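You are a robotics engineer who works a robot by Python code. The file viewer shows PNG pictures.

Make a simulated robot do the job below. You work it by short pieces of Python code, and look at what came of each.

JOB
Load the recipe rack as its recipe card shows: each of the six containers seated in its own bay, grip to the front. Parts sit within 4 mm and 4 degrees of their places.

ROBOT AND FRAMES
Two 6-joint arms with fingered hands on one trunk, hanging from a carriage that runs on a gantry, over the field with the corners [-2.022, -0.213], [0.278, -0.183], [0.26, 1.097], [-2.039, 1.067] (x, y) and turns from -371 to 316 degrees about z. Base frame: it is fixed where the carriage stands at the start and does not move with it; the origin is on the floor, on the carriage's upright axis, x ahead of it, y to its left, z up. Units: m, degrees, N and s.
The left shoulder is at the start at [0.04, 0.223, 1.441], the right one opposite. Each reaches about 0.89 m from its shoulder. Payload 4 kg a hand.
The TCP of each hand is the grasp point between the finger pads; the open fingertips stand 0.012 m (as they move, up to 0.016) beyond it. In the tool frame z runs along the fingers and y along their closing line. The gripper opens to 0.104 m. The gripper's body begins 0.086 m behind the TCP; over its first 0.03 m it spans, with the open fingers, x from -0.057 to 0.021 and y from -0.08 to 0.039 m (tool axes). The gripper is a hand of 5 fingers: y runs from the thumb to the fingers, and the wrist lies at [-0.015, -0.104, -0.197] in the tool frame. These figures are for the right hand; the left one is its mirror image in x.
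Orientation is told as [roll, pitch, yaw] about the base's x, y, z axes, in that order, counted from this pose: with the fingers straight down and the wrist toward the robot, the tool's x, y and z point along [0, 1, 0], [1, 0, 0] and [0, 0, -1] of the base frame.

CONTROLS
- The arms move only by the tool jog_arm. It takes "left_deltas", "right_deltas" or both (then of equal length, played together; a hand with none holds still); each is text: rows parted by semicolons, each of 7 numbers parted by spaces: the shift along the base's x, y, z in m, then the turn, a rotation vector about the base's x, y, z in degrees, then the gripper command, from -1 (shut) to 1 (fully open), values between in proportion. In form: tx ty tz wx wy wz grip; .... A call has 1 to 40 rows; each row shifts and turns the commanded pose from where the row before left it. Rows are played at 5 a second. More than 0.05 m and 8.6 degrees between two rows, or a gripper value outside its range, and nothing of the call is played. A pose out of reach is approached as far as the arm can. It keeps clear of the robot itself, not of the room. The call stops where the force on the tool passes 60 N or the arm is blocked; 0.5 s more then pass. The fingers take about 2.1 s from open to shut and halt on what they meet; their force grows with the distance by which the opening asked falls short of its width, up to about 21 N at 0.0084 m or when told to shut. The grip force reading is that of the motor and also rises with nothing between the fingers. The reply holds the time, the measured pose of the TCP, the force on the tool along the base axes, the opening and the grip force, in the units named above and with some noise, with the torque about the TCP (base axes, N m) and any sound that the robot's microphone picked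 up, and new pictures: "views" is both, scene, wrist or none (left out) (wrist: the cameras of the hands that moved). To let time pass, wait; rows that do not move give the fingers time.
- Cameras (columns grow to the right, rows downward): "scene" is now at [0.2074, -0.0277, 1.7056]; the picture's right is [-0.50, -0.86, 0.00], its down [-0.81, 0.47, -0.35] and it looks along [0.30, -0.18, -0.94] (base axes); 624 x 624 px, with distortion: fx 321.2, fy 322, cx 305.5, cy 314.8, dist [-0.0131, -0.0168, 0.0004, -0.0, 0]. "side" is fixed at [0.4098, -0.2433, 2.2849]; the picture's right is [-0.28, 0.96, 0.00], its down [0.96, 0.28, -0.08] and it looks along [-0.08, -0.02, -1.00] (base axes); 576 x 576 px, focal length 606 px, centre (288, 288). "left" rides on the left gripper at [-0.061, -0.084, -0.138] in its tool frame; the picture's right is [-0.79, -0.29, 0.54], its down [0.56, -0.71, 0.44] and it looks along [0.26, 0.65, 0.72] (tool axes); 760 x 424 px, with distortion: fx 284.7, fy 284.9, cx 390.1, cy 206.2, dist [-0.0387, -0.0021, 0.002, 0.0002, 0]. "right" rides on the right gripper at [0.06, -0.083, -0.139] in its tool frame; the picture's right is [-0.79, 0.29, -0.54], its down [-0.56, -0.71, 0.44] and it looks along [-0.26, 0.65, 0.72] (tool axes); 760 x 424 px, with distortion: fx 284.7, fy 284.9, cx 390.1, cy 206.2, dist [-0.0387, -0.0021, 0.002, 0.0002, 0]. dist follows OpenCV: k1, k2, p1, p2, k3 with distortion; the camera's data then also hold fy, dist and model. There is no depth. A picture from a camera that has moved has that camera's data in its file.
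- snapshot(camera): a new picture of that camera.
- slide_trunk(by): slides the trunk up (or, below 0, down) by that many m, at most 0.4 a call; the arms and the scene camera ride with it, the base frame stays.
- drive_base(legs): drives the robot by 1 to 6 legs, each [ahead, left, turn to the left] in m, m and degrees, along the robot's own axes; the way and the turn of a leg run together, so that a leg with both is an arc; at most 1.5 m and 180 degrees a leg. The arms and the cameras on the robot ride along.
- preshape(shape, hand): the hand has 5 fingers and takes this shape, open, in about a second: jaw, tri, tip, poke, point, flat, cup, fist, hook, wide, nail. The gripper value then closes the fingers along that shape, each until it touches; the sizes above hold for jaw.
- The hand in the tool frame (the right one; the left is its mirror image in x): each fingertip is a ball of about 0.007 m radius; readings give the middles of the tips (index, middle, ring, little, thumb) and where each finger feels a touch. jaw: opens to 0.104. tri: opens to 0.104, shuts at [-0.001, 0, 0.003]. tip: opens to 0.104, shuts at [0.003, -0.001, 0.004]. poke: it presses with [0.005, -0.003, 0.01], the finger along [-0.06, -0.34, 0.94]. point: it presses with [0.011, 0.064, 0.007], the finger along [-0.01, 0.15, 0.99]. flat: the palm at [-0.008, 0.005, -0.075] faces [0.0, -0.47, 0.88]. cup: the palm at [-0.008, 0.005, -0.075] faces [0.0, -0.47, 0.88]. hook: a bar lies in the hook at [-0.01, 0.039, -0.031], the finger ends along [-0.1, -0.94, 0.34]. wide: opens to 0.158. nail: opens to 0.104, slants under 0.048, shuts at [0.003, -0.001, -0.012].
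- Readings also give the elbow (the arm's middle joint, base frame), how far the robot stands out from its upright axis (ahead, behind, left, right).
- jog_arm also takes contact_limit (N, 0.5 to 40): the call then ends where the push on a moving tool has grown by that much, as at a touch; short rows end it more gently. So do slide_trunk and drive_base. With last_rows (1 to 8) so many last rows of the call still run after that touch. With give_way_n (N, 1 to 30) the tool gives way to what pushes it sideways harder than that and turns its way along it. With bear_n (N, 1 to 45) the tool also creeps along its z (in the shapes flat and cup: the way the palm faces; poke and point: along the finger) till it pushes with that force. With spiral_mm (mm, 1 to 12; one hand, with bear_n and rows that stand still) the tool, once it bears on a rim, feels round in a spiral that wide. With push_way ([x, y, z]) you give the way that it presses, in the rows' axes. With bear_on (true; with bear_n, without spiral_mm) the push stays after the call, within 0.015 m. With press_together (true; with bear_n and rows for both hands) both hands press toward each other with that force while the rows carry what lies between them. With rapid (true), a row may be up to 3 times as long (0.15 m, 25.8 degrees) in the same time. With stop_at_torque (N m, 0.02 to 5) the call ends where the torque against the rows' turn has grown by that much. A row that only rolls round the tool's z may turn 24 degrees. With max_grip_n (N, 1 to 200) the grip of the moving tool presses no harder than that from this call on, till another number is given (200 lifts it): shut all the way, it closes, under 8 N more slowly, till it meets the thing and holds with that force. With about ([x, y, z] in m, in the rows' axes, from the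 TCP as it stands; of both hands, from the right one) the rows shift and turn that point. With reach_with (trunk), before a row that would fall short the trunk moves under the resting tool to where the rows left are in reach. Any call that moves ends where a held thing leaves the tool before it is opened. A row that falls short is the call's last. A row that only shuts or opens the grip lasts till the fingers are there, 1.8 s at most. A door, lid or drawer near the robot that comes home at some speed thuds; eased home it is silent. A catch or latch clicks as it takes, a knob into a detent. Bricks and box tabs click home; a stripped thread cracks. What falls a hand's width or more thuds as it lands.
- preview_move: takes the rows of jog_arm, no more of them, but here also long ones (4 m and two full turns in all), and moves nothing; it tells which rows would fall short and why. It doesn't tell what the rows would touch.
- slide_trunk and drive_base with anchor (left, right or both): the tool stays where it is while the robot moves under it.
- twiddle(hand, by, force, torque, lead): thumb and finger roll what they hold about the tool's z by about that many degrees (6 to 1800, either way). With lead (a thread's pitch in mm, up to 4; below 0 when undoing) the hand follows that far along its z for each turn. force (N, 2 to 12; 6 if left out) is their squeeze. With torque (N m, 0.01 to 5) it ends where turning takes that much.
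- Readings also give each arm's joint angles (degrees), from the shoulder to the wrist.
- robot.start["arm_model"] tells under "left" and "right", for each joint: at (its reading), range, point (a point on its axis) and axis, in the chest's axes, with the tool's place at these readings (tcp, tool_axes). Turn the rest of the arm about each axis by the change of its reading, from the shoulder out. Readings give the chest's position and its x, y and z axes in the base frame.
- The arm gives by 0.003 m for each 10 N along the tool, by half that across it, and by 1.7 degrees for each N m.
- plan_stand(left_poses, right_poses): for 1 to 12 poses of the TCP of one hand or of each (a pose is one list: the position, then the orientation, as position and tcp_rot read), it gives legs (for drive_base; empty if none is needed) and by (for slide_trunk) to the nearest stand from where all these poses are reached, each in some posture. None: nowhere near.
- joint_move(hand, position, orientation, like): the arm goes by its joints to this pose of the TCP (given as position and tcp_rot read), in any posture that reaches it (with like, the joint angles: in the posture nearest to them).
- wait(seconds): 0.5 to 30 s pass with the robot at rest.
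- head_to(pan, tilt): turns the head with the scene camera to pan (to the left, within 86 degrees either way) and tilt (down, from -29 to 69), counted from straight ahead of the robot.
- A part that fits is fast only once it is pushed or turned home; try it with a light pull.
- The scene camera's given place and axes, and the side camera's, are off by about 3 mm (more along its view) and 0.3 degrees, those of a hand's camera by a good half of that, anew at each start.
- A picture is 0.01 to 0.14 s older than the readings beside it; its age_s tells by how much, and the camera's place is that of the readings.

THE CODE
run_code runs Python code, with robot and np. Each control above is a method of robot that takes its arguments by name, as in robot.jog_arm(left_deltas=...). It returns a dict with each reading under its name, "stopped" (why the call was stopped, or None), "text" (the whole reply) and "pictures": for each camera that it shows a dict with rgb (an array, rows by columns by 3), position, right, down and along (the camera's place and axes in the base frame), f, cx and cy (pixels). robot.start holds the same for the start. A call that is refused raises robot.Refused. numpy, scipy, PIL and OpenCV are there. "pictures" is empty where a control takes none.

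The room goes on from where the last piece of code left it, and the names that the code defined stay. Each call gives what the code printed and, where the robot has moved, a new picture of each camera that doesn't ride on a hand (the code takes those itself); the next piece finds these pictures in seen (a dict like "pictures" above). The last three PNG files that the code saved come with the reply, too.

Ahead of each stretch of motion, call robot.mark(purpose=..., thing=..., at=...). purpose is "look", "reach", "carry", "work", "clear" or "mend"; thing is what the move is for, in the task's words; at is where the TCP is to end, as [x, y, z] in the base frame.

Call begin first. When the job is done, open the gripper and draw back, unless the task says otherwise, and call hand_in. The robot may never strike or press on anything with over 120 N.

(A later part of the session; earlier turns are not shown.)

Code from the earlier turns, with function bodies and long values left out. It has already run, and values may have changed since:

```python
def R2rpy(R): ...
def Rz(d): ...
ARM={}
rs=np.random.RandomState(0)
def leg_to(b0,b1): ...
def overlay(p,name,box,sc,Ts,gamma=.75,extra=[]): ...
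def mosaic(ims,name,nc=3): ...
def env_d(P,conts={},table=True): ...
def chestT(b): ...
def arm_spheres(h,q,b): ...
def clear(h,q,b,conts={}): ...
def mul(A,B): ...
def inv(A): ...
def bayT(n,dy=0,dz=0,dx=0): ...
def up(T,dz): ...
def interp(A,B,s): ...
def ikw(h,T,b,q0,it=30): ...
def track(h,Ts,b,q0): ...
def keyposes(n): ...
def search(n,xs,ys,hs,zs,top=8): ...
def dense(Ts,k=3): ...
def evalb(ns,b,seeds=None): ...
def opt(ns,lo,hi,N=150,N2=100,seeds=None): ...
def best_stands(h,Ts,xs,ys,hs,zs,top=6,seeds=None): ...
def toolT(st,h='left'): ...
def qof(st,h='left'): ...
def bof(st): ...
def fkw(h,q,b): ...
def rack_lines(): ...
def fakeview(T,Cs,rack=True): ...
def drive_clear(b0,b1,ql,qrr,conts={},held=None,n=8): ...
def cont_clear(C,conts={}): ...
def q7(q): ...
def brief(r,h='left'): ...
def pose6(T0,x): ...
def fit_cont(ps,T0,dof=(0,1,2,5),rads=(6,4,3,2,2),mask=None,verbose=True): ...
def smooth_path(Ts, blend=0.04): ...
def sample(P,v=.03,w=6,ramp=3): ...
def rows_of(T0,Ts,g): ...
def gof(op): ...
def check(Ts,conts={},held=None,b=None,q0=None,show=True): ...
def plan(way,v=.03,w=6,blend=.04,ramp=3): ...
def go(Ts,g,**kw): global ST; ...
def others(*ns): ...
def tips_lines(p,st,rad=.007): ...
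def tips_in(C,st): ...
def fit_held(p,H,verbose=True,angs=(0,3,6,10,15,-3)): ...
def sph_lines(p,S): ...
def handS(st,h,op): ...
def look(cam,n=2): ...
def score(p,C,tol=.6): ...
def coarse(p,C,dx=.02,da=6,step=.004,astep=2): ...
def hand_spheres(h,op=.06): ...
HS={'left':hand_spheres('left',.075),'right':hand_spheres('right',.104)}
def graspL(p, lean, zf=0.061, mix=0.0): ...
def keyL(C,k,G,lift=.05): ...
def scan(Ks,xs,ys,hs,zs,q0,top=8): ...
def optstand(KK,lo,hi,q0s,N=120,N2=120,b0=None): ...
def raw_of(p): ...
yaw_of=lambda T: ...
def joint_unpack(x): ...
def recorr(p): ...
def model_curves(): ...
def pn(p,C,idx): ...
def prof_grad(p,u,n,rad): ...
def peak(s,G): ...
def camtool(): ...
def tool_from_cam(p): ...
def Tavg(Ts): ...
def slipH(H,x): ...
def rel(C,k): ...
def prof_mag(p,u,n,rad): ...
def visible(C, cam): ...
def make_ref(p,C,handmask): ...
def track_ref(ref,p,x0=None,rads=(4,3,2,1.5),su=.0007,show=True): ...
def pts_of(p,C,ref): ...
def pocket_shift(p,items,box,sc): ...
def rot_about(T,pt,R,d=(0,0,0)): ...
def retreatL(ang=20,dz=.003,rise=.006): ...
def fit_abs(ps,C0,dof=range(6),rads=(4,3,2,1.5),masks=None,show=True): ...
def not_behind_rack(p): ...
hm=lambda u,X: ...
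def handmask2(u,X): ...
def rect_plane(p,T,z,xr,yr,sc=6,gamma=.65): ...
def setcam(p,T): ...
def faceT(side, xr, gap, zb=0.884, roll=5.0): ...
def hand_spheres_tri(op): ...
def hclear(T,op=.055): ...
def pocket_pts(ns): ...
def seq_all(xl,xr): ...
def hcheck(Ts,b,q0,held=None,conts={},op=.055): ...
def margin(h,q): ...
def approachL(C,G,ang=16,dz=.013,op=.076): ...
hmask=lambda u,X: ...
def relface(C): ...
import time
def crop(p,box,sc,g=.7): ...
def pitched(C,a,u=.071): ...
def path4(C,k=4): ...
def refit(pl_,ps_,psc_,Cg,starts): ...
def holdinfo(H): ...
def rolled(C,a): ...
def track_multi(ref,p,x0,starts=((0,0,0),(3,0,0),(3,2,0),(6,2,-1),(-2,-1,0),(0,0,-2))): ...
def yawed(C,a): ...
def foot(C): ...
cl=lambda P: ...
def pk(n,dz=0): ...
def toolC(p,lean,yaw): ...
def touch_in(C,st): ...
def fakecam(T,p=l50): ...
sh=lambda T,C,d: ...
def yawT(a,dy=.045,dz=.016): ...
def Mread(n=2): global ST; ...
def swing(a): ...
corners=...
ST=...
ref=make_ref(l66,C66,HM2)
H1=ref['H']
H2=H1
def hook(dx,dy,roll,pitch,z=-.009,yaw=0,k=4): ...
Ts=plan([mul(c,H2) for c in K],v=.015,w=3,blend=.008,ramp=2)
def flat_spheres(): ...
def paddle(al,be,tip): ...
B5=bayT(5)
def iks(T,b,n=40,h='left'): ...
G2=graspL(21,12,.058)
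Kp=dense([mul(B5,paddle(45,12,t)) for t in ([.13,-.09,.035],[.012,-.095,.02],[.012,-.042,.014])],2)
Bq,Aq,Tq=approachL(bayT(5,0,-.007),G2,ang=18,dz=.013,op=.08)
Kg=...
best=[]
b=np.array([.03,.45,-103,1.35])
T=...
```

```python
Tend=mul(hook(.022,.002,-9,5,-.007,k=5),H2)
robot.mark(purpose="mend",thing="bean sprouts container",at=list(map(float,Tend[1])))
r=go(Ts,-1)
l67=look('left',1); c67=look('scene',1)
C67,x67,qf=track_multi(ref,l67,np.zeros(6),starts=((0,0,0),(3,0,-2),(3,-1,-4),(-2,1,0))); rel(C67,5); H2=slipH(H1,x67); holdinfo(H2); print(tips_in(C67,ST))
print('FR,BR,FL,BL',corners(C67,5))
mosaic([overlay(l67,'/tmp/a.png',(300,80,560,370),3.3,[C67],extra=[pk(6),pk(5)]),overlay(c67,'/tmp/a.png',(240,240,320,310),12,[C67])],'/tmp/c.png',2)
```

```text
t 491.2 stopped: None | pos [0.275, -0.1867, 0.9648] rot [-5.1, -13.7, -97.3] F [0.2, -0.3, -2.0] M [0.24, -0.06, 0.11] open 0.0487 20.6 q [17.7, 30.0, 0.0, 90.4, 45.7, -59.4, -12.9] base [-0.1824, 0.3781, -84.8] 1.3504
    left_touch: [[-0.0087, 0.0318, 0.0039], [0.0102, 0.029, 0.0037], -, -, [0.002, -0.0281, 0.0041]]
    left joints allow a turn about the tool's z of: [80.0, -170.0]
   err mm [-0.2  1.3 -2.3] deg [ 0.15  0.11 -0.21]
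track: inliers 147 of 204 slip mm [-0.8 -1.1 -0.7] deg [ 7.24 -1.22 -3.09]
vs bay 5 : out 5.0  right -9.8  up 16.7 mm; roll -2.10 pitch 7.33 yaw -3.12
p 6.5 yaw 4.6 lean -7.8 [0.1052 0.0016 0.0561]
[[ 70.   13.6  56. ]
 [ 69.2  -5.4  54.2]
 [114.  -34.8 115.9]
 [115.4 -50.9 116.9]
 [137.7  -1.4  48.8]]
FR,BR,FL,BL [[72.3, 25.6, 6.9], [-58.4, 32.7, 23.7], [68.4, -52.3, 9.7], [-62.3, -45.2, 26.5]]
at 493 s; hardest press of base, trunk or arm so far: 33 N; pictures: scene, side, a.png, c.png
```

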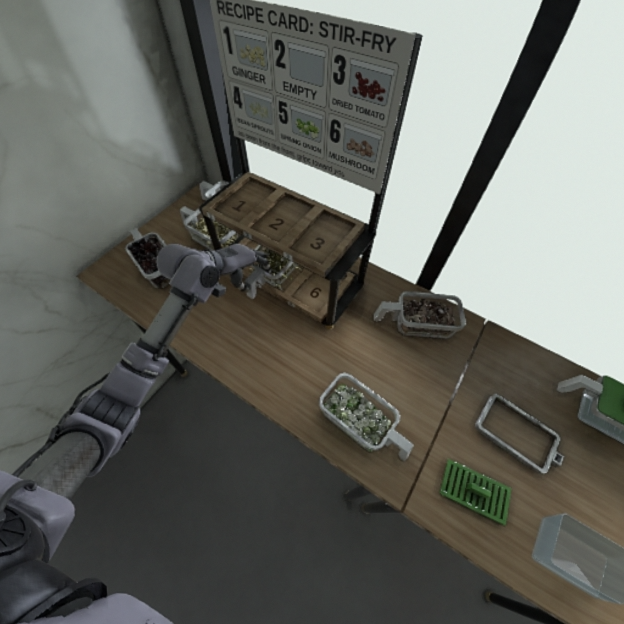

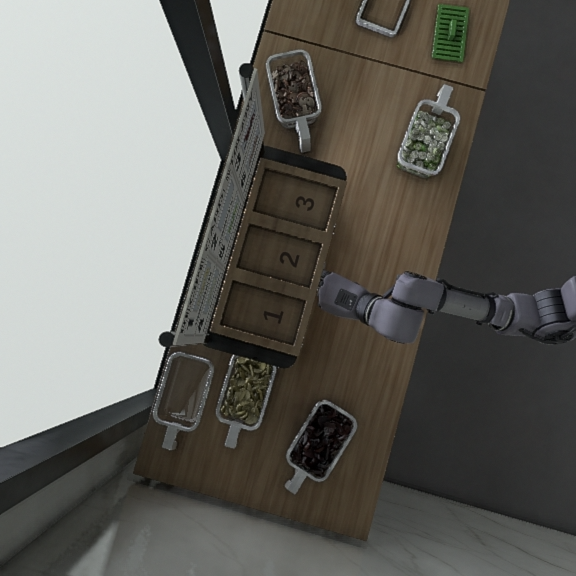

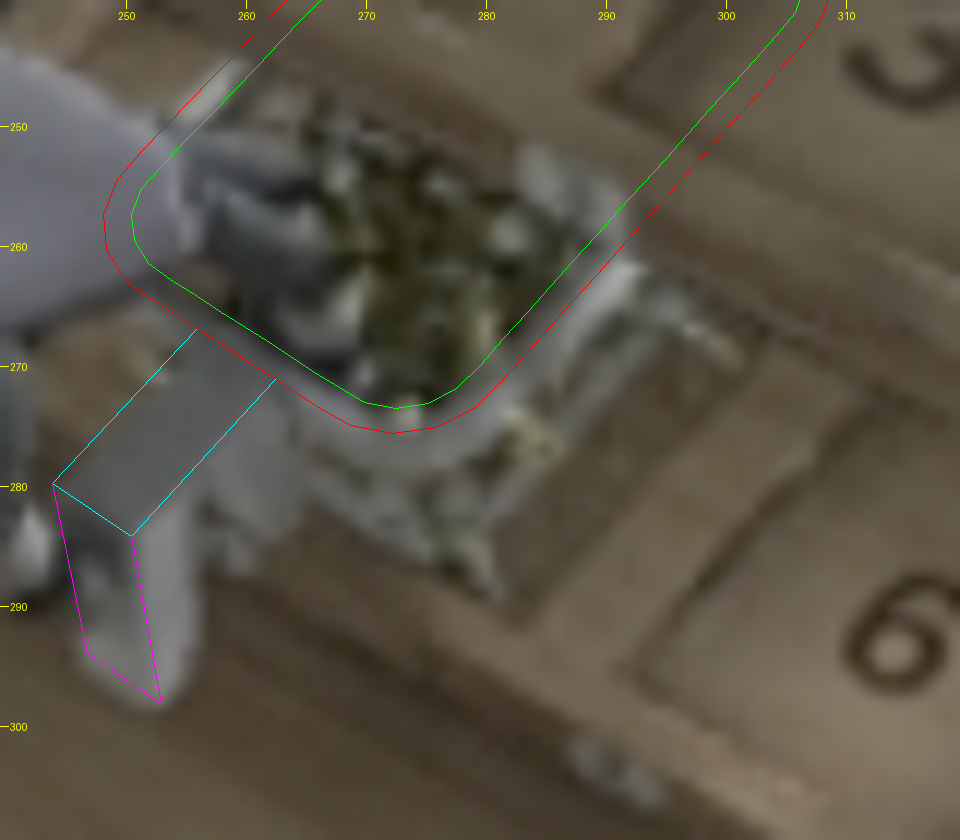

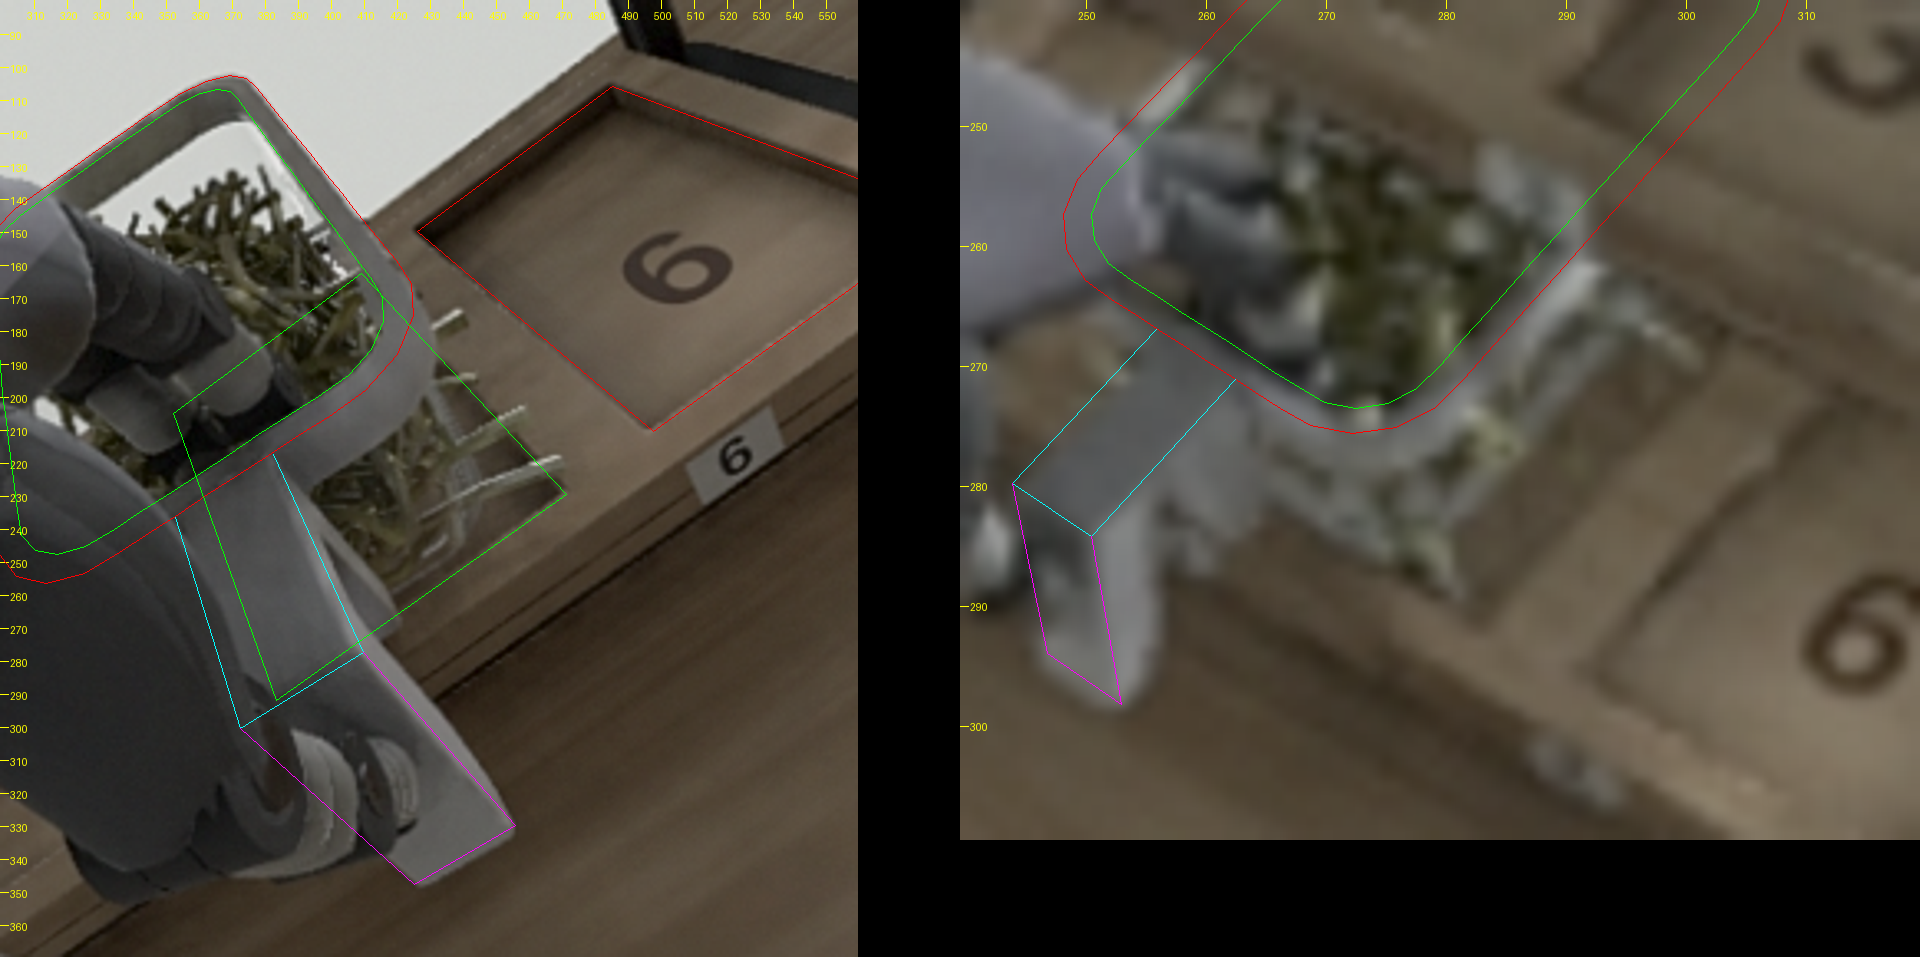

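View /tmp/c.png

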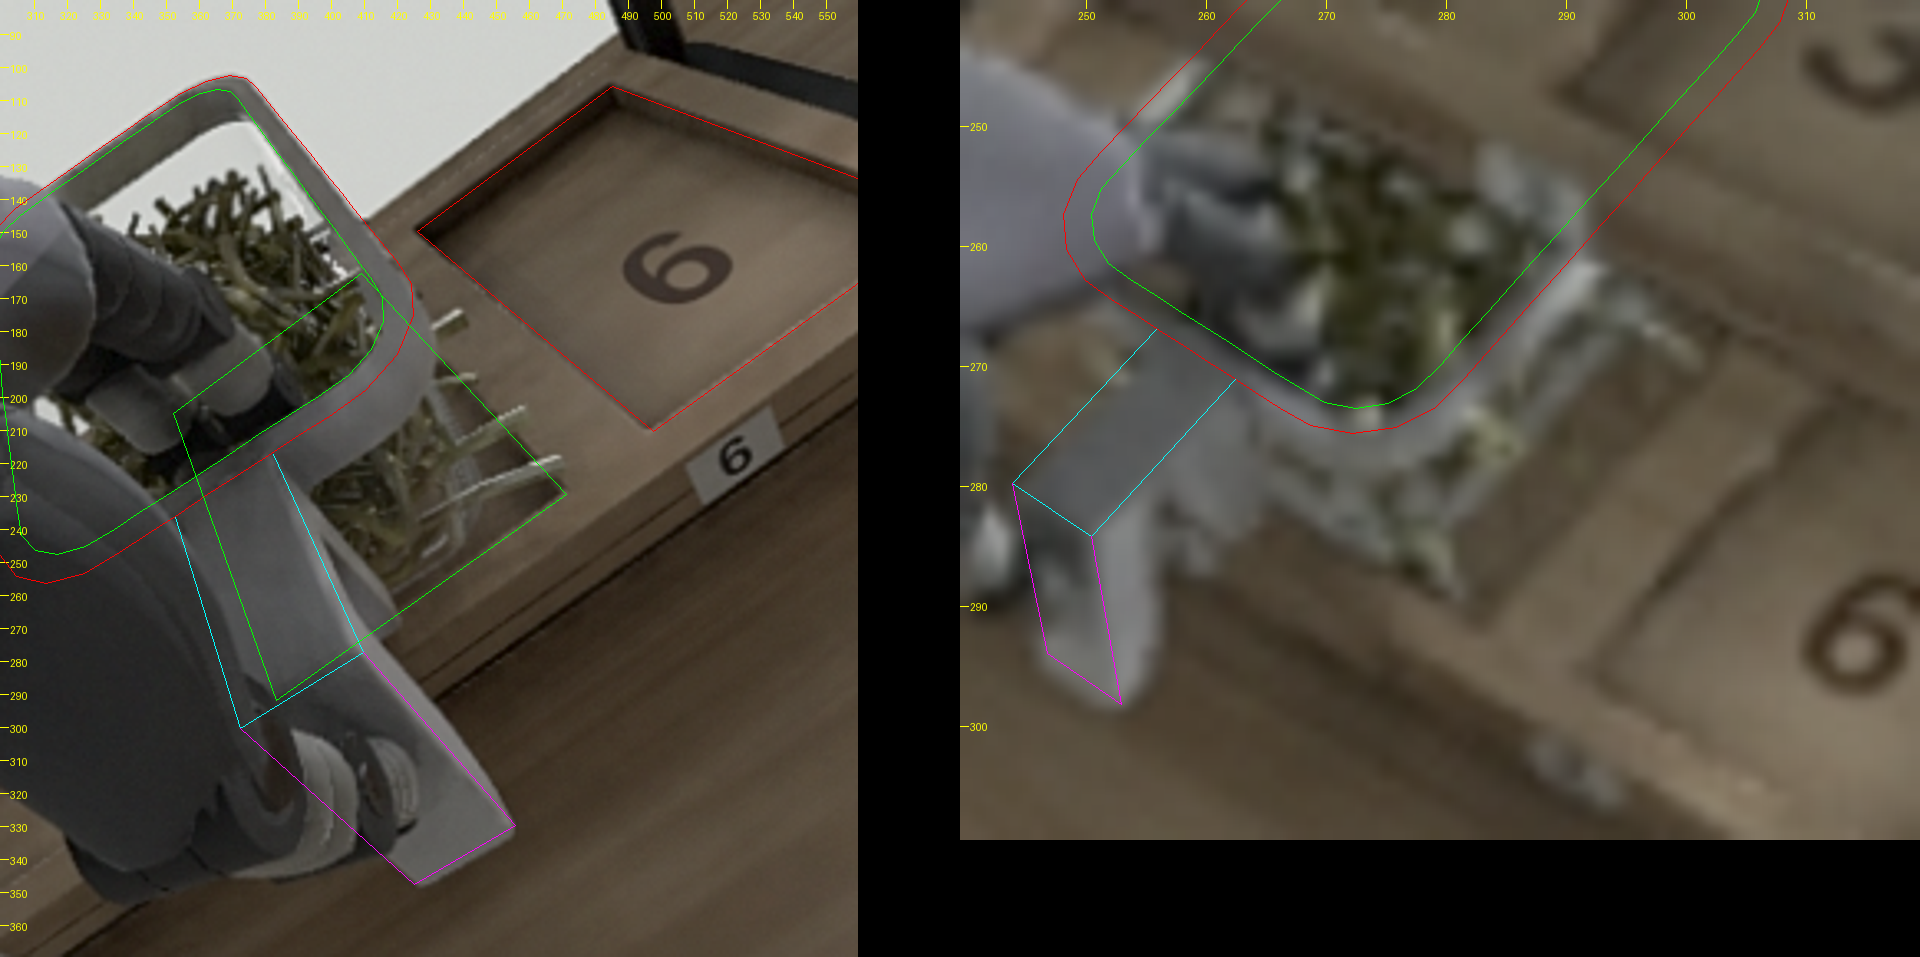

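```python
K=[hook(.023,.002,-7,6,.003,k=5),hook(.024,.001,-8,3,-.003,k=5),hook(.024,.001,-8,1,-.008,k=5)]
Ts=plan([mul(c,H2) for c in K],v=.005,w=2.5,blend=.003,ramp=1)
r_=hcheck(Ts,bof(ST),qof(ST),H2,others('sprouts'))
if r_[1]['rack']>.003:
    r=go(Ts+[Ts[-1]]*2,-1,contact_limit=6)
    l68=look('left',1); c68=look('scene',1)
    C68,x68,qf=track_multi(ref,l68,x67); rel(C68,5); H2=slipH(H1,x68); holdinfo(H2); print(tips_in(C68,ST))
    print('FR,BR,FL,BL',corners(C68,5))
    mosaic([overlay(l68,'/tmp/a.png',(300,80,560,370),3.3,[C68],extra=[pk(6),pk(5)]),overlay(c68,'/tmp/a.png',(240,240,320,310),12,[C68])],'/tmp/c.png',2)
```

```text
rows 6 margin 47 maxstep 4.1 end [ 23.  24.  87.  31. -67. -12.] {'rack': 0.009, 'c:rack': -0.008, 'c:table': 0.039}
t 498.6 stopped: None | pos [0.2756, -0.1962, 0.9602] rot [0.3, -6.9, -94.7] F [-1.0, 0.8, -1.0] M [0.17, 0.0, 0.03] open 0.0487 21.2 q [22.9, 23.7, 0.0, 87.0, 31.3, -67.0, -11.4] base [-0.1824, 0.3781, -84.8] 1.3504
    left_mean force: [-0.26, 0.35, -0.9]
    left_touch: [[-0.0092, 0.0323, 0.0038], [0.0108, 0.0304, 0.0039], -, -, [0.003, -0.0283, 0.0039]]
    right_mean force: [-0.16, -0.22, -0.05]
    left joints allow a turn about the tool's z of: [70.0, -150.0]
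   err mm [-1.4  0.1  1.2] deg [-0.06  0.01 -0.04]
track: inliers 152 of 204 slip mm [-0.7 -1.1 -0.8] deg [ 5.85 -0.71 -3.23]
vs bay 5 : out 0.3  right -22.8  up 0.2 mm; roll -9.48 pitch 1.35 yaw -0.31
p 6.2 yaw 4.3 lean -9.2 [0.1051 0.0016 0.0561]
[[ 70.   13.2  57.5]
 [ 69.3  -5.8  55.2]
 [113.8 -36.5 116.3]
 [115.4 -52.6 117. ]
 [136.9  -2.4  50.3]]
FR,BR,FL,BL [[66.3, 15.3, -7.7], [-65.6, 16.0, -4.6], [66.2, -61.6, 5.1], [-65.7, -60.9, 8.2]]
at 500 s; hardest press of base, trunk or arm so far: 33 N; pictures: scene, side, a.png, c.png
```

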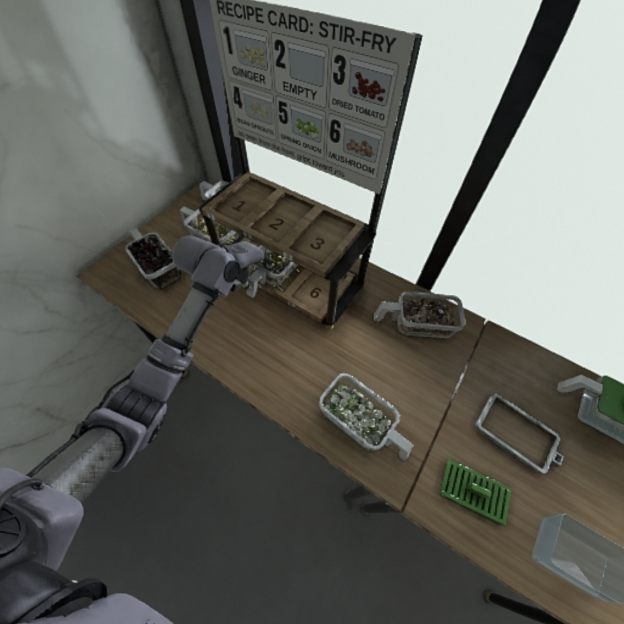

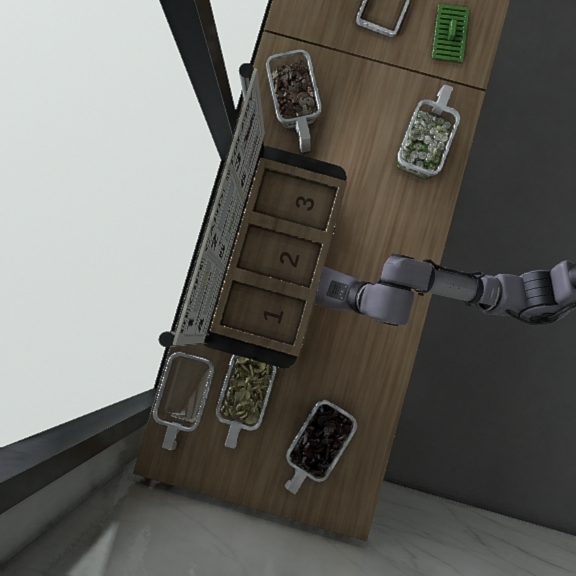

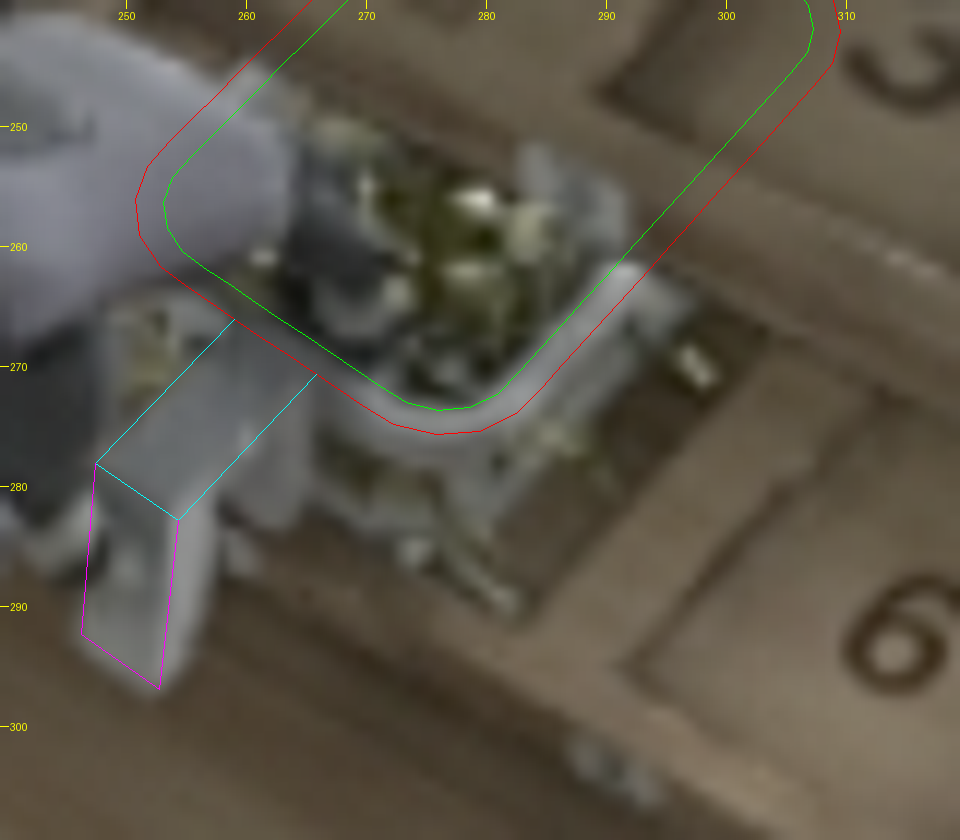

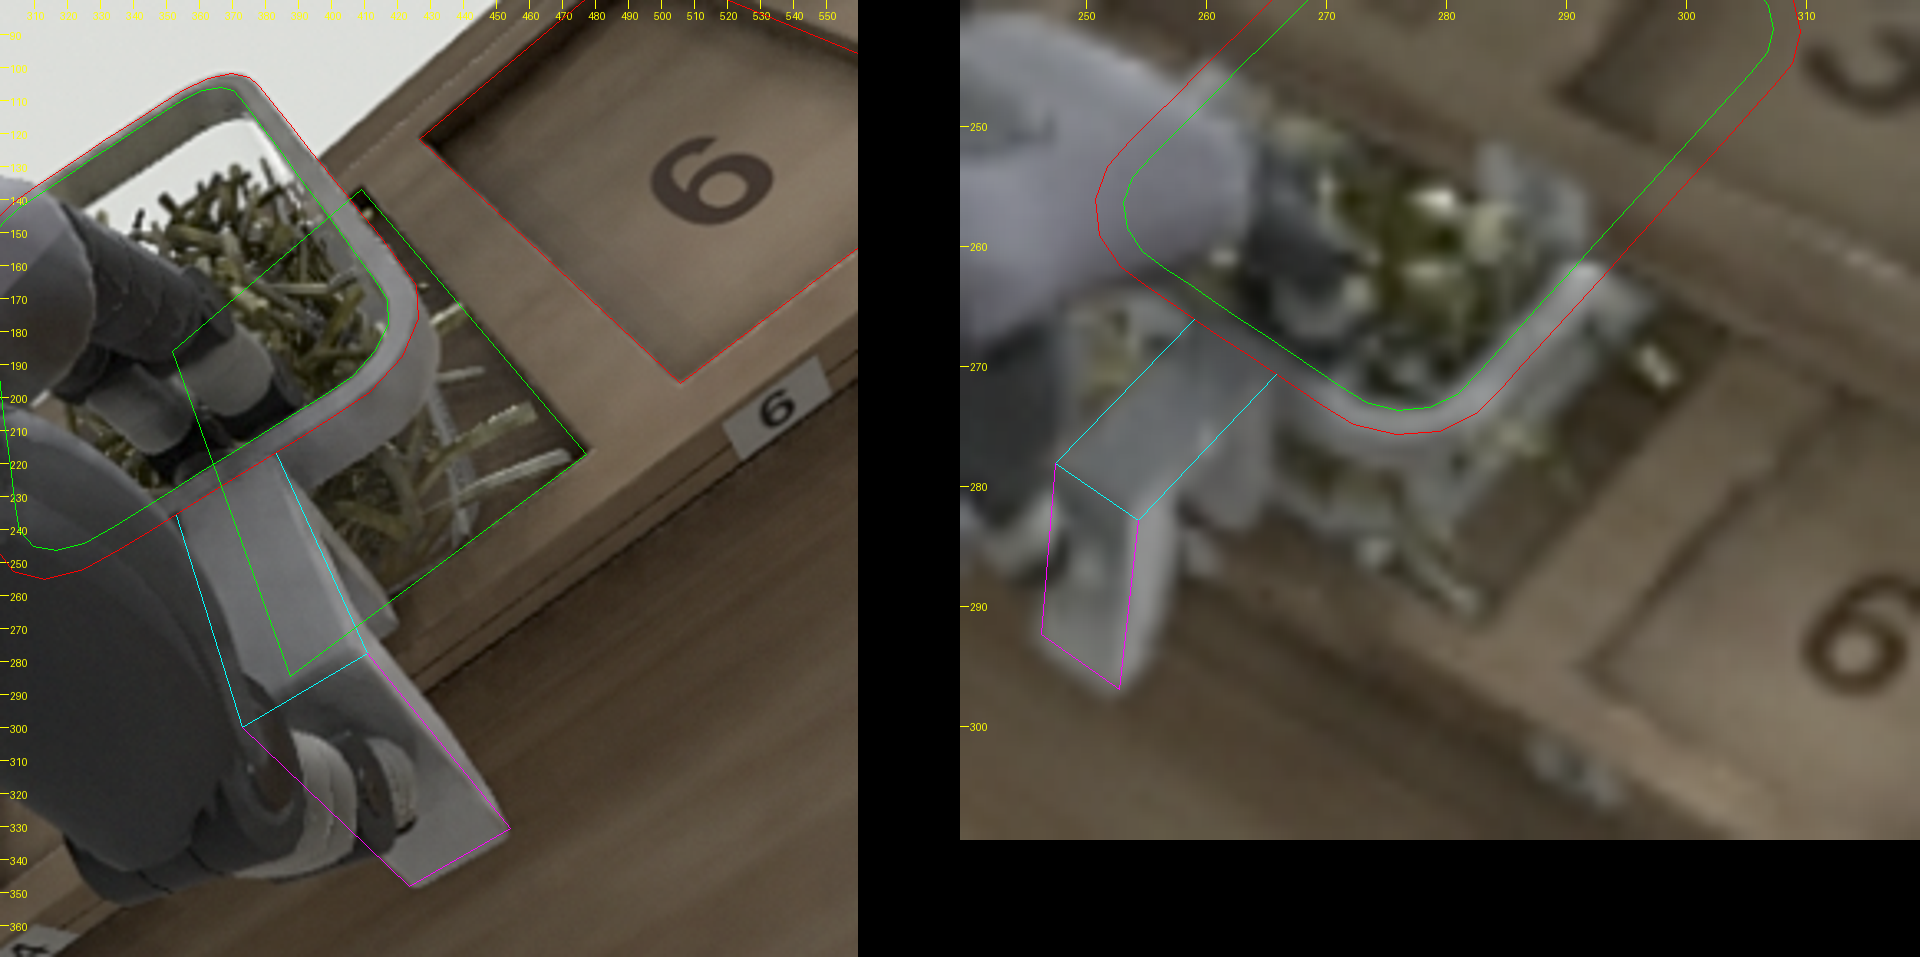

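```python
b0=bof(ST); b1=np.array([.03,.45,-103,b0[3]])
Ch=hook(.024,0,-8,0,-.008,k=5)
Tps=mul(B5,paddle(36,10,[.135,-.11,.04]))          # staging pose of the paddle
A_,B_=retreatL(ang=27,dz=.004,rise=.008)
Mv=mul(chestT(b0),inv(chestT(b1)))                   # world pose before the drive for a pose after it
Tmid=interp(B_,Tps,.6); Tmid=(Tmid[0],Tps[1]+[0,.02,0]); Tpre=mul(Mv,Tmid); print(Tpre[1],R2rpy(Tpre[0]),Tmid[1],R2rpy(Tmid[0]))
T=toolT(ST)
Tsr=[T,T]+sample(smooth_path([T,A_,(B_[0],B_[1]+[0,.01,0]),Tpre],.02),.025,7,2)
HS['left']=hand_spheres_tri(.074); qs=track('left',Tsr,b0,qof(ST))
for T_,q in zip(Tsr,qs):
    tips=np.array([[-.0095,.042,.004],[.01,.044,.004],[0,-.044,.003]])@T_[0].T+T_[1]
    print(q.round(),{k:round(v,3) for k,v in clear('left',q,b0,{'sp':Ch}).items() if v<.05},(((tips-Ch[1])@Ch[0])*1000).round().tolist())
cs=dict(others('sprouts'),sp=Ch)
leg,res=drive_clear(b0,b1,qs[-1],qof(ST,'right'),cs); print(leg,{k:v for k,v in res.items() if v<.15})
HS['left']=flat_spheres(); r_=check(dense([Tmid,Tps,mul(B5,paddle(36,10,[.03,-.11,.02])),mul(B5,paddle(36,10,[.012,-.095,.016]))],3),cs,None,b1,qs[-1])
```

```text
[ 0.2622 -0.0539  1.0251] [-48.7917   2.919  -48.1668] [ 0.3188 -0.1     1.0251] [-48.7917   2.919  -66.3668]
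[ 23.  24.  87.  31. -67. -11.] {'rack': 0.008, 'sp': -0.024} [[66.0, 16.0, 60.0], [62.0, -3.0, 57.0], [150.0, 0.0, 48.0]]
[ 23.  24.  87.  31. -67. -11.] {'rack': 0.008, 'sp': -0.024} [[66.0, 16.0, 60.0], [62.0, -3.0, 57.0], [150.0, 0.0, 48.0]]
[ 21.  24.  89.  32. -64. -11.] {'rack': 0.009, 'sp': -0.021} [[67.0, 16.0, 63.0], [63.0, -3.0, 60.0], [151.0, 0.0, 48.0]]
[ 18.  25.  91.  33. -59. -11.] {'rack': 0.011, 'sp': -0.014} [[68.0, 15.0, 68.0], [64.0, -4.0, 67.0], [151.0, 0.0, 47.0]]
[ 14.  27.  94.  35. -51. -10.] {'rack': 0.012, 'sp': -0.005} [[71.0, 14.0, 77.0], [67.0, -6.0, 76.0], [150.0, 0.0, 47.0]]
[ 10.  28.  96.  36. -42. -10.] {'rack': 0.018, 'sp': 0.003} [[74.0, 12.0, 86.0], [70.0, -7.0, 85.0], [150.0, 0.0, 47.0]]
[  5.  30.  98.  37. -33. -10.] {'rack': 0.019, 'sp': 0.008} [[83.0, 11.0, 95.0], [80.0, -8.0, 94.0], [155.0, 0.0, 48.0]]
[ -0.  32. 103.  36. -30.  -6.] {'rack': 0.027, 'sp': 0.018} [[107.0, 10.0, 100.0], [103.0, -9.0, 99.0], [177.0, -1.0, 51.0]]
[ -5.  36. 106.  33. -28.   3.] {'rack': 0.044, 'sp': 0.022} [[129.0, 9.0, 104.0], [126.0, -11.0, 103.0], [201.0, 1.0, 56.0]]
[ -7.  37. 108.  30. -29.  13.] {'sp': 0.024} [[137.0, 6.0, 108.0], [135.0, -14.0, 104.0], [211.0, 6.0, 62.0]]
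[ -8.  39. 110.  29. -30.  23.] {'sp': 0.025} [[145.0, 2.0, 111.0], [144.0, -16.0, 105.0], [220.0, 10.0, 68.0]]
[-10.  41. 111.  28. -31.  32.] {'sp': 0.029} [[152.0, -1.0, 113.0], [153.0, -19.0, 106.0], [228.0, 14.0, 75.0]]
[-12.  44. 112.  27. -31.  42.] {'sp': 0.034} [[160.0, -3.0, 115.0], [161.0, -21.0, 106.0], [237.0, 19.0, 81.0]]
[-14.  46. 114.  27. -31.  51.] {'sp': 0.04} [[168.0, -6.0, 117.0], [171.0, -22.0, 107.0], [245.0, 22.0, 88.0]]
[-16.  49. 115.  26. -31.  61.] {'sp': 0.047} [[177.0, -9.0, 119.0], [180.0, -24.0, 107.0], [253.0, 26.0, 96.0]]
[-19.  53. 116.  25. -30.  72.] {} [[185.0, -11.0, 120.0], [190.0, -24.0, 106.0], [260.0, 29.0, 103.0]]
[-22.  57. 117.  24. -28.  83.] {} [[194.0, -13.0, 121.0], [199.0, -25.0, 106.0], [267.0, 32.0, 111.0]]
[-27.  62. 117.  21. -25.  97.] {} [[203.0, -14.0, 122.0], [209.0, -25.0, 106.0], [275.0, 34.0, 119.0]]
[-31.  67. 117.  16. -22. 109.] {} [[209.0, -15.0, 122.0], [216.0, -24.0, 106.0], [279.0, 35.0, 124.0]]
[-33.  69. 116.  12. -20. 118.] {} [[212.0, -16.0, 122.0], [219.0, -24.0, 106.0], [282.0, 36.0, 127.0]]
[-0.08645224178651026, 0.20950744614020775, -18.200000000000003] {'l:rack': 0.06, 'l:table': 0.145, 'l:tomato': 0.145, 'l:sp': 0.06, 'xmax': np.float64(0.03)}
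rows 10 margin 12 maxstep 31.1 end [ 14.  40.  82.  78. -48.  67.] {'rack': 0.004, 'table': 0.051, 'ginger': 0.076, 'sp': 0.014}
at 500 s; hardest press of base, trunk or arm so far: 33 N; pictures: none, as the robot has not moved
```

```python
for b1 in [np.array([.04,.50,-103,b0[3]]),np.array([.05,.48,-98,b0[3]]),np.array([.02,.47,-95,b0[3]])]:
  for s in (.35,.55):
    Mv=mul(chestT(b0),inv(chestT(b1)))
    Tmid=interp(B_,Tps,s); Tmid=(Tmid[0],np.array([.31,-.085,1.01])); Tpre=mul(Mv,Tmid)
    Tsr=[T,T]+sample(smooth_path([T,A_,(B_[0],B_[1]+[0,.0,0]),Tpre],.02),.025,7,2)
    HS['left']=hand_spheres_tri(.074); print(b1,s,Tpre[1].round(3)); r1=check(Tsr[7:],{'sp':Ch},None,b0,qof(ST))
    if r1 is None: continue
    leg,res=drive_clear(b0,b1,r1[0][-1],qof(ST,'right'),cs); print('  ',np.round(leg,3),{k:v for k,v in res.items() if v<.1})
    HS['left']=flat_spheres(); r_=check(sample(smooth_path([Tmid,Tps,mul(B5,paddle(36,10,[.03,-.11,.02])),mul(B5,paddle(36,10,[.012,-.095,.016])),mul(B5,paddle(36,10,[.012,-.042,.016]))],.01),.02,7,1),cs,None,b1,r1[0][-1])
```

```text
[   0.04      0.5    -103.        1.3504] 0.35 [ 0.255 -0.093  1.01 ]
rows 9 margin 24 maxstep 37.0 end [-12.  39. 118.  16. -44.  62.] {'rack': 0.025, 'sp': 0.019}
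   [ -0.137   0.216 -18.2  ] {'l:rack': 0.079, 'l:sp': 0.045, 'xmax': np.float64(0.04)}
rows 20 margin 27 maxstep 7.4 end [ 26.  28.  73.  65. -52.  67.] {'rack': 0.004, 'table': 0.051, 'ginger': 0.078, 'sp': -0.038}
[   0.04      0.5    -103.        1.3504] 0.55 [ 0.255 -0.093  1.01 ]
rows 11 margin 24 maxstep 37.4 end [-13.  47. 116.  31. -40.  76.] {'rack': 0.03, 'sp': 0.02}
   [ -0.137   0.216 -18.2  ] {'l:rack': 0.078, 'l:sp': 0.039, 'xmax': np.float64(0.04)}
rows 17 margin 27 maxstep 7.7 end [ 26.  28.  73.  65. -52.  67.] {'rack': 0.004, 'table': 0.051, 'ginger': 0.078, 'sp': -0.038}
[  0.05     0.48   -98.       1.3504] 0.35 [ 0.198 -0.112  1.01 ]
rows 8 margin 24 maxstep 37.1 end [ -5.  26. 120.  18. -53.  46.] {'rack': 0.029, 'sp': 0.02}
   [ -0.108   0.232 -13.2  ] {'l:rack': 0.059, 'l:sp': 0.04, 'xmax': np.float64(0.05)}
rows 20 margin 25 maxstep 6.0 end [ 28.  21.  74.  59. -56.  66.] {'rack': 0.004, 'table': 0.051, 'ginger': 0.078, 'sp': -0.038}
[  0.05     0.48   -98.       1.3504] 0.55 [ 0.198 -0.112  1.01 ]
rows 11 margin 24 maxstep 37.2 end [ -5.  34. 117.  32. -51.  63.] {'rack': 0.028, 'sp': 0.02}
   [ -0.108   0.232 -13.2  ] {'l:rack': 0.063, 'l:sp': 0.032, 'xmax': np.float64(0.05)}
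rows 17 margin 27 maxstep 6.0 end [ 28.  21.  74.  59. -56.  66.] {'rack': 0.004, 'table': 0.051, 'ginger': 0.078, 'sp': -0.038}
[  0.02     0.47   -95.       1.3504] 0.35 [ 0.2   -0.117  1.01 ]
rows 8 margin 24 maxstep 37.1 end [ -4.  29. 118.  23. -51.  43.] {'rack': 0.027, 'sp': 0.02}
   [ -0.091   0.204 -10.2  ] {'l:rack': 0.054, 'l:sp': 0.037, 'xmax': np.float64(0.02)}
rows 20 margin 26 maxstep 6.3 end [ 30.  20.  71.  62. -58.  62.] {'rack': 0.004, 'table': 0.051, 'ginger': 0.078, 'sp': -0.038}
[  0.02     0.47   -95.       1.3504] 0.55 [ 0.2   -0.117  1.01 ]
rows 11 margin 24 maxstep 37.1 end [ -4.  36. 116.  37. -50.  59.] {'rack': 0.027, 'sp': 0.02}
   [ -0.091   0.204 -10.2  ] {'l:rack': 0.057, 'l:sp': 0.028, 'xmax': np.float64(0.02)}
rows 17 margin 29 maxstep 6.3 end [ 30.  20.  71.  62. -58.  62.] {'rack': 0.004, 'table': 0.051, 'ginger': 0.078, 'sp': -0.038}
at 500 s; hardest press of base, trunk or arm so far: 33 N; pictures: none, as the robot has not moved
```

```python
b1=np.array([.04,.50,-103,b0[3]]); Mv=mul(chestT(b0),inv(chestT(b1)))
Tmid=interp(B_,Tps,.55); Tmid=(Tmid[0],np.array([.315,-.08,1.01])); Tpre=mul(Mv,Tmid)
Tsr=[T,T]+sample(smooth_path([T,A_,B_,Tpre],.02),.025,7,2)
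HS['left']=hand_spheres_tri(.074); r1=check(Tsr,{},None,b0,qof(ST))
leg,res=drive_clear(b0,b1,r1[0][-1],qof(ST,'right'),cs); print({k:v for k,v in res.items() if v<.2})
HS['left']=flat_spheres(); cf=clear('left',r1[0][-1],b1,cs); print(cf)
if r1[1]['rack']>.004 and min(cf.values())>.015:
    robot.mark(purpose="clear",thing="bean sprouts container",at=list(map(float,Tmid[1])))
    r=go(Tsr,gof(.074))
    ST=robot.drive_base(legs=[leg_to(bof(ST)[:3],b1[:3])]); brief(ST)
    ST=robot.preshape(shape='flat',hand='left')
    l69=look('left',1); c69=look('scene',1); s69=look('side',1)
    C69=fit_abs([l69,c69,s69],Ch,rads=(6,4,3,2,1.5),masks=[None,not_behind_rack(c69),not_behind_rack(s69)]); rel(C69,5); print('FR,BR,FL,BL',corners(C69,5))
    overlay(l69,'/tmp/c.png',(200,0,700,424),2.4,[C69],extra=[pk(6),pk(5),pk(4)])
```

```text
rows 18 margin 24 maxstep 11.0 end [-15.  49. 116.  30. -37.  79.] {'rack': 0.008}
{'l:rack': 0.083, 'l:table': 0.133, 'l:tomato': 0.147, 'l:ginger': 0.18, 'l:sp': 0.045, 'xmax': np.float64(0.04)}
{'rack': 0.0485744242665457, 'wall': 0.21090183952382296, 'window': 0.35353099782476705, 'table': 0.1271751836347717, 'onion': 0.39308148577307545, 'mush': 0.41858329568529534, 'tomato': 0.1206384108155063, 'ginger': 0.13284587107369705, 'empty': 0.2571024607121668, 'sp': 0.07078972243683841}
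t 504.9 stopped: None | pos [0.2591, -0.0875, 1.0086] rot [-45.5, -0.5, -49.1] F [-0.2, 0.4, -0.1] M [-0.02, 0.0, 0.02] open 0.075 0.0 q [-15.1, 49.6, 0.0, 115.8, 30.9, -37.5, 78.7] base [-0.1824, 0.3781, -84.8] 1.3504
    left joints allow a turn about the tool's z of: [20.0, -90.0]
   err mm [ 0.7 -0.7 -1.4] deg [0.2  0.35 0.04]
t 507.1 stopped: None | pos [0.3151, -0.0797, 1.0096] rot [-45.4, -0.7, -67.3] F [0.6, -0.9, 1.2] M [0.04, 0.01, -0.04] open 0.075 0.1 q [-15.1, 49.7, 0.0, 115.8, 31.0, -37.5, 78.6] base [0.0353, 0.4998, -102.7] 1.3491
abs fit inliers 444 of 572 pos [ 0.287  -0.3027  0.9043] rpy [-9.27 -0.38 90.29]
vs bay 5 : out 0.7  right -22.7  up -2.7 mm; roll -9.27 pitch -0.38 yaw -0.50
FR,BR,FL,BL [[67.1, 15.3, -8.5], [-64.9, 16.4, -9.4], [66.3, -61.7, 4.0], [-65.6, -60.6, 3.2]]
at 508 s; hardest press of base, trunk or arm so far: 33 N; pictures: scene, side, c.png
```

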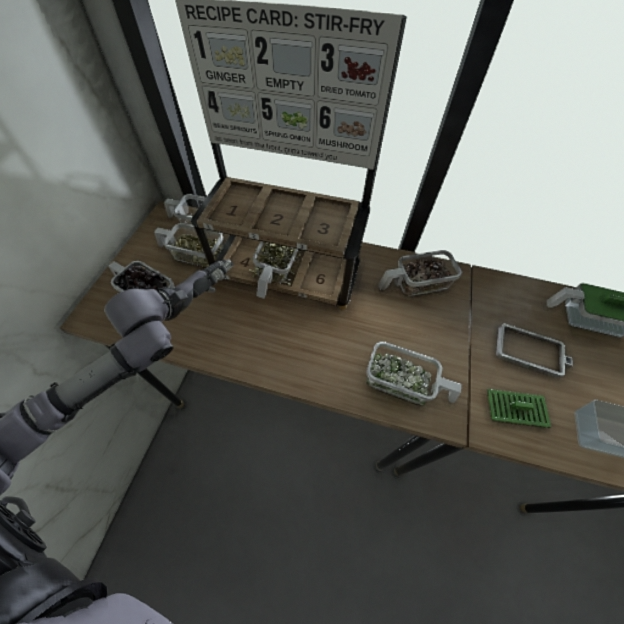

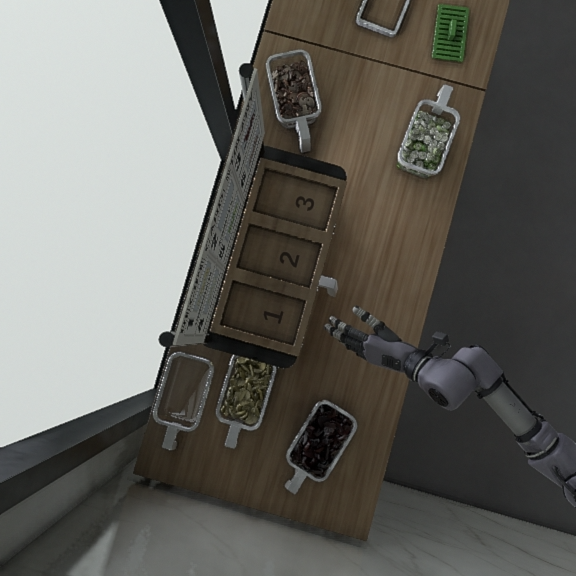

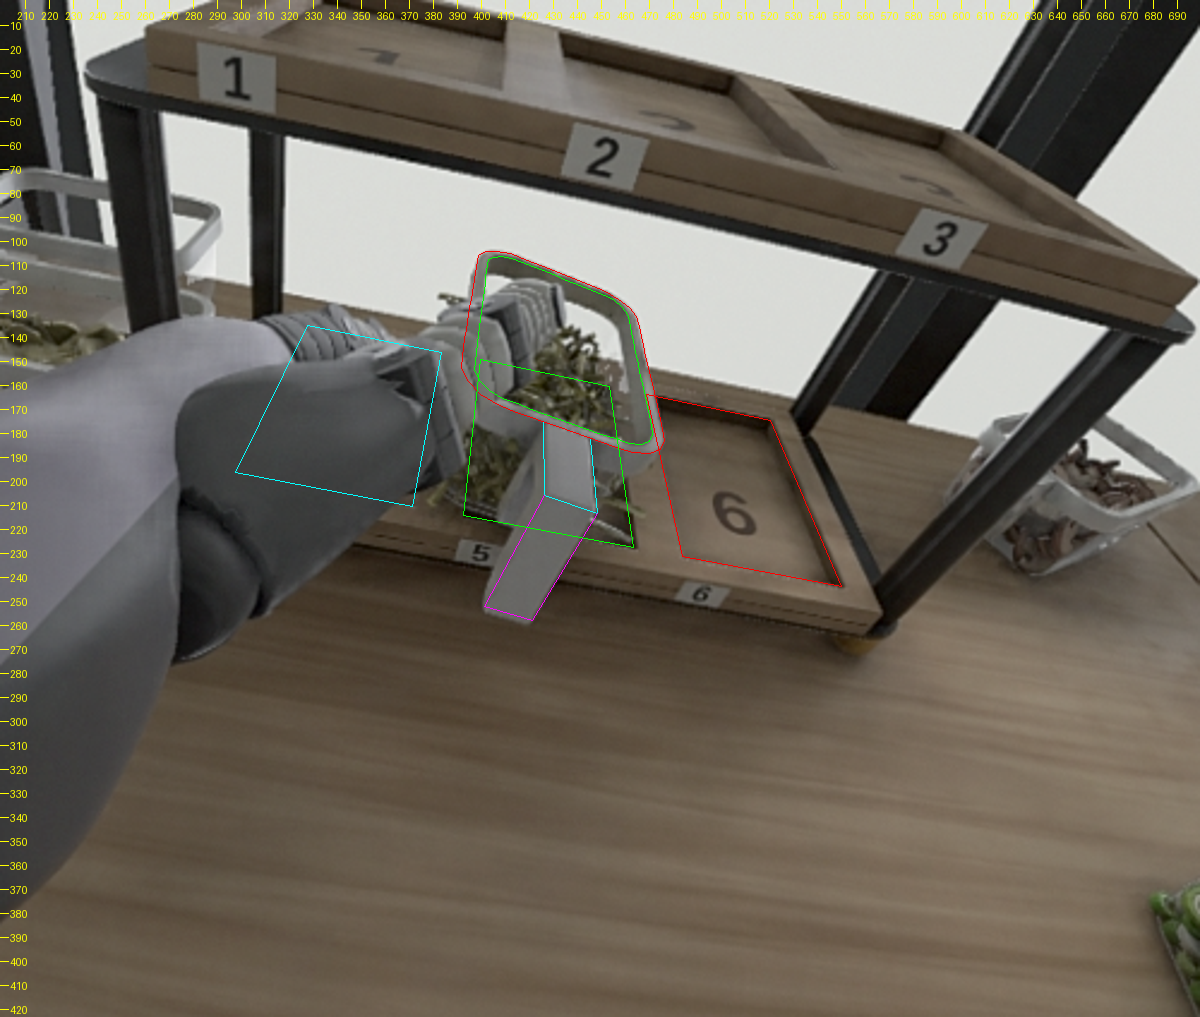

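```python
Pp=lambda u,v,z:mul(B5,paddle(36,10,[u,v,z]))
Ts=plan([Pp(.11,-.112,.038),Pp(.03,-.108,.021),Pp(.012,-.098,.017)],v=.025,w=7,blend=.012,ramp=2)
HS['left']=flat_spheres(); r_=check(Ts,dict(others('sprouts'),sp=C69))
if r_[1]['rack']>.003 and r_[1]['sp']>.008:
    robot.mark(purpose="reach",thing="bean sprouts container",at=list(map(float,Ts[-1][1])))
    r=go(Ts,1); print(tips_in(B5,ST))
    l70=look('left',1); c70=look('scene',2)
    mosaic([overlay(l70,'/tmp/a.png',(280,40,600,380),3,[C69],extra=[pk(5)]),overlay(c70,'/tmp/a.png',(225,235,315,305),11,[])],'/tmp/c.png',2)
```

```text
rows 13 margin 29 maxstep 7.7 end [ 28.  34.  67.  75. -54.  60.] {'rack': 0.005, 'table': 0.052, 'ginger': 0.079, 'sp': 0.018}
t 511.0 stopped: None | pos [0.3068, -0.2429, 1.0022] rot [-77.2, 33.9, -67.4] F [-0.2, 0.4, 1.1] M [-0.01, -0.02, 0.0] open 0.0958 0.0 q [27.9, 34.4, 0.0, 66.2, 75.4, -53.6, 59.1] base [0.0352, 0.4983, -102.6] 1.3491
    left joints allow a turn about the tool's z of: [50.0, -50.0]
   err mm [-1.7  0.2  0.1] deg [-0.04 -0.09 -0.24]
[[ -17.   -96.7   58.3]
 [ -10.9  -94.9   31.8]
 [  11.9  -95.9   17.3]
 [  46.5 -100.4   13.1]
 [   5.4 -104.9  105.7]]
at 511 s; hardest press of base, trunk or arm so far: 33 N; pictures: scene, side, a.png, c.png
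```

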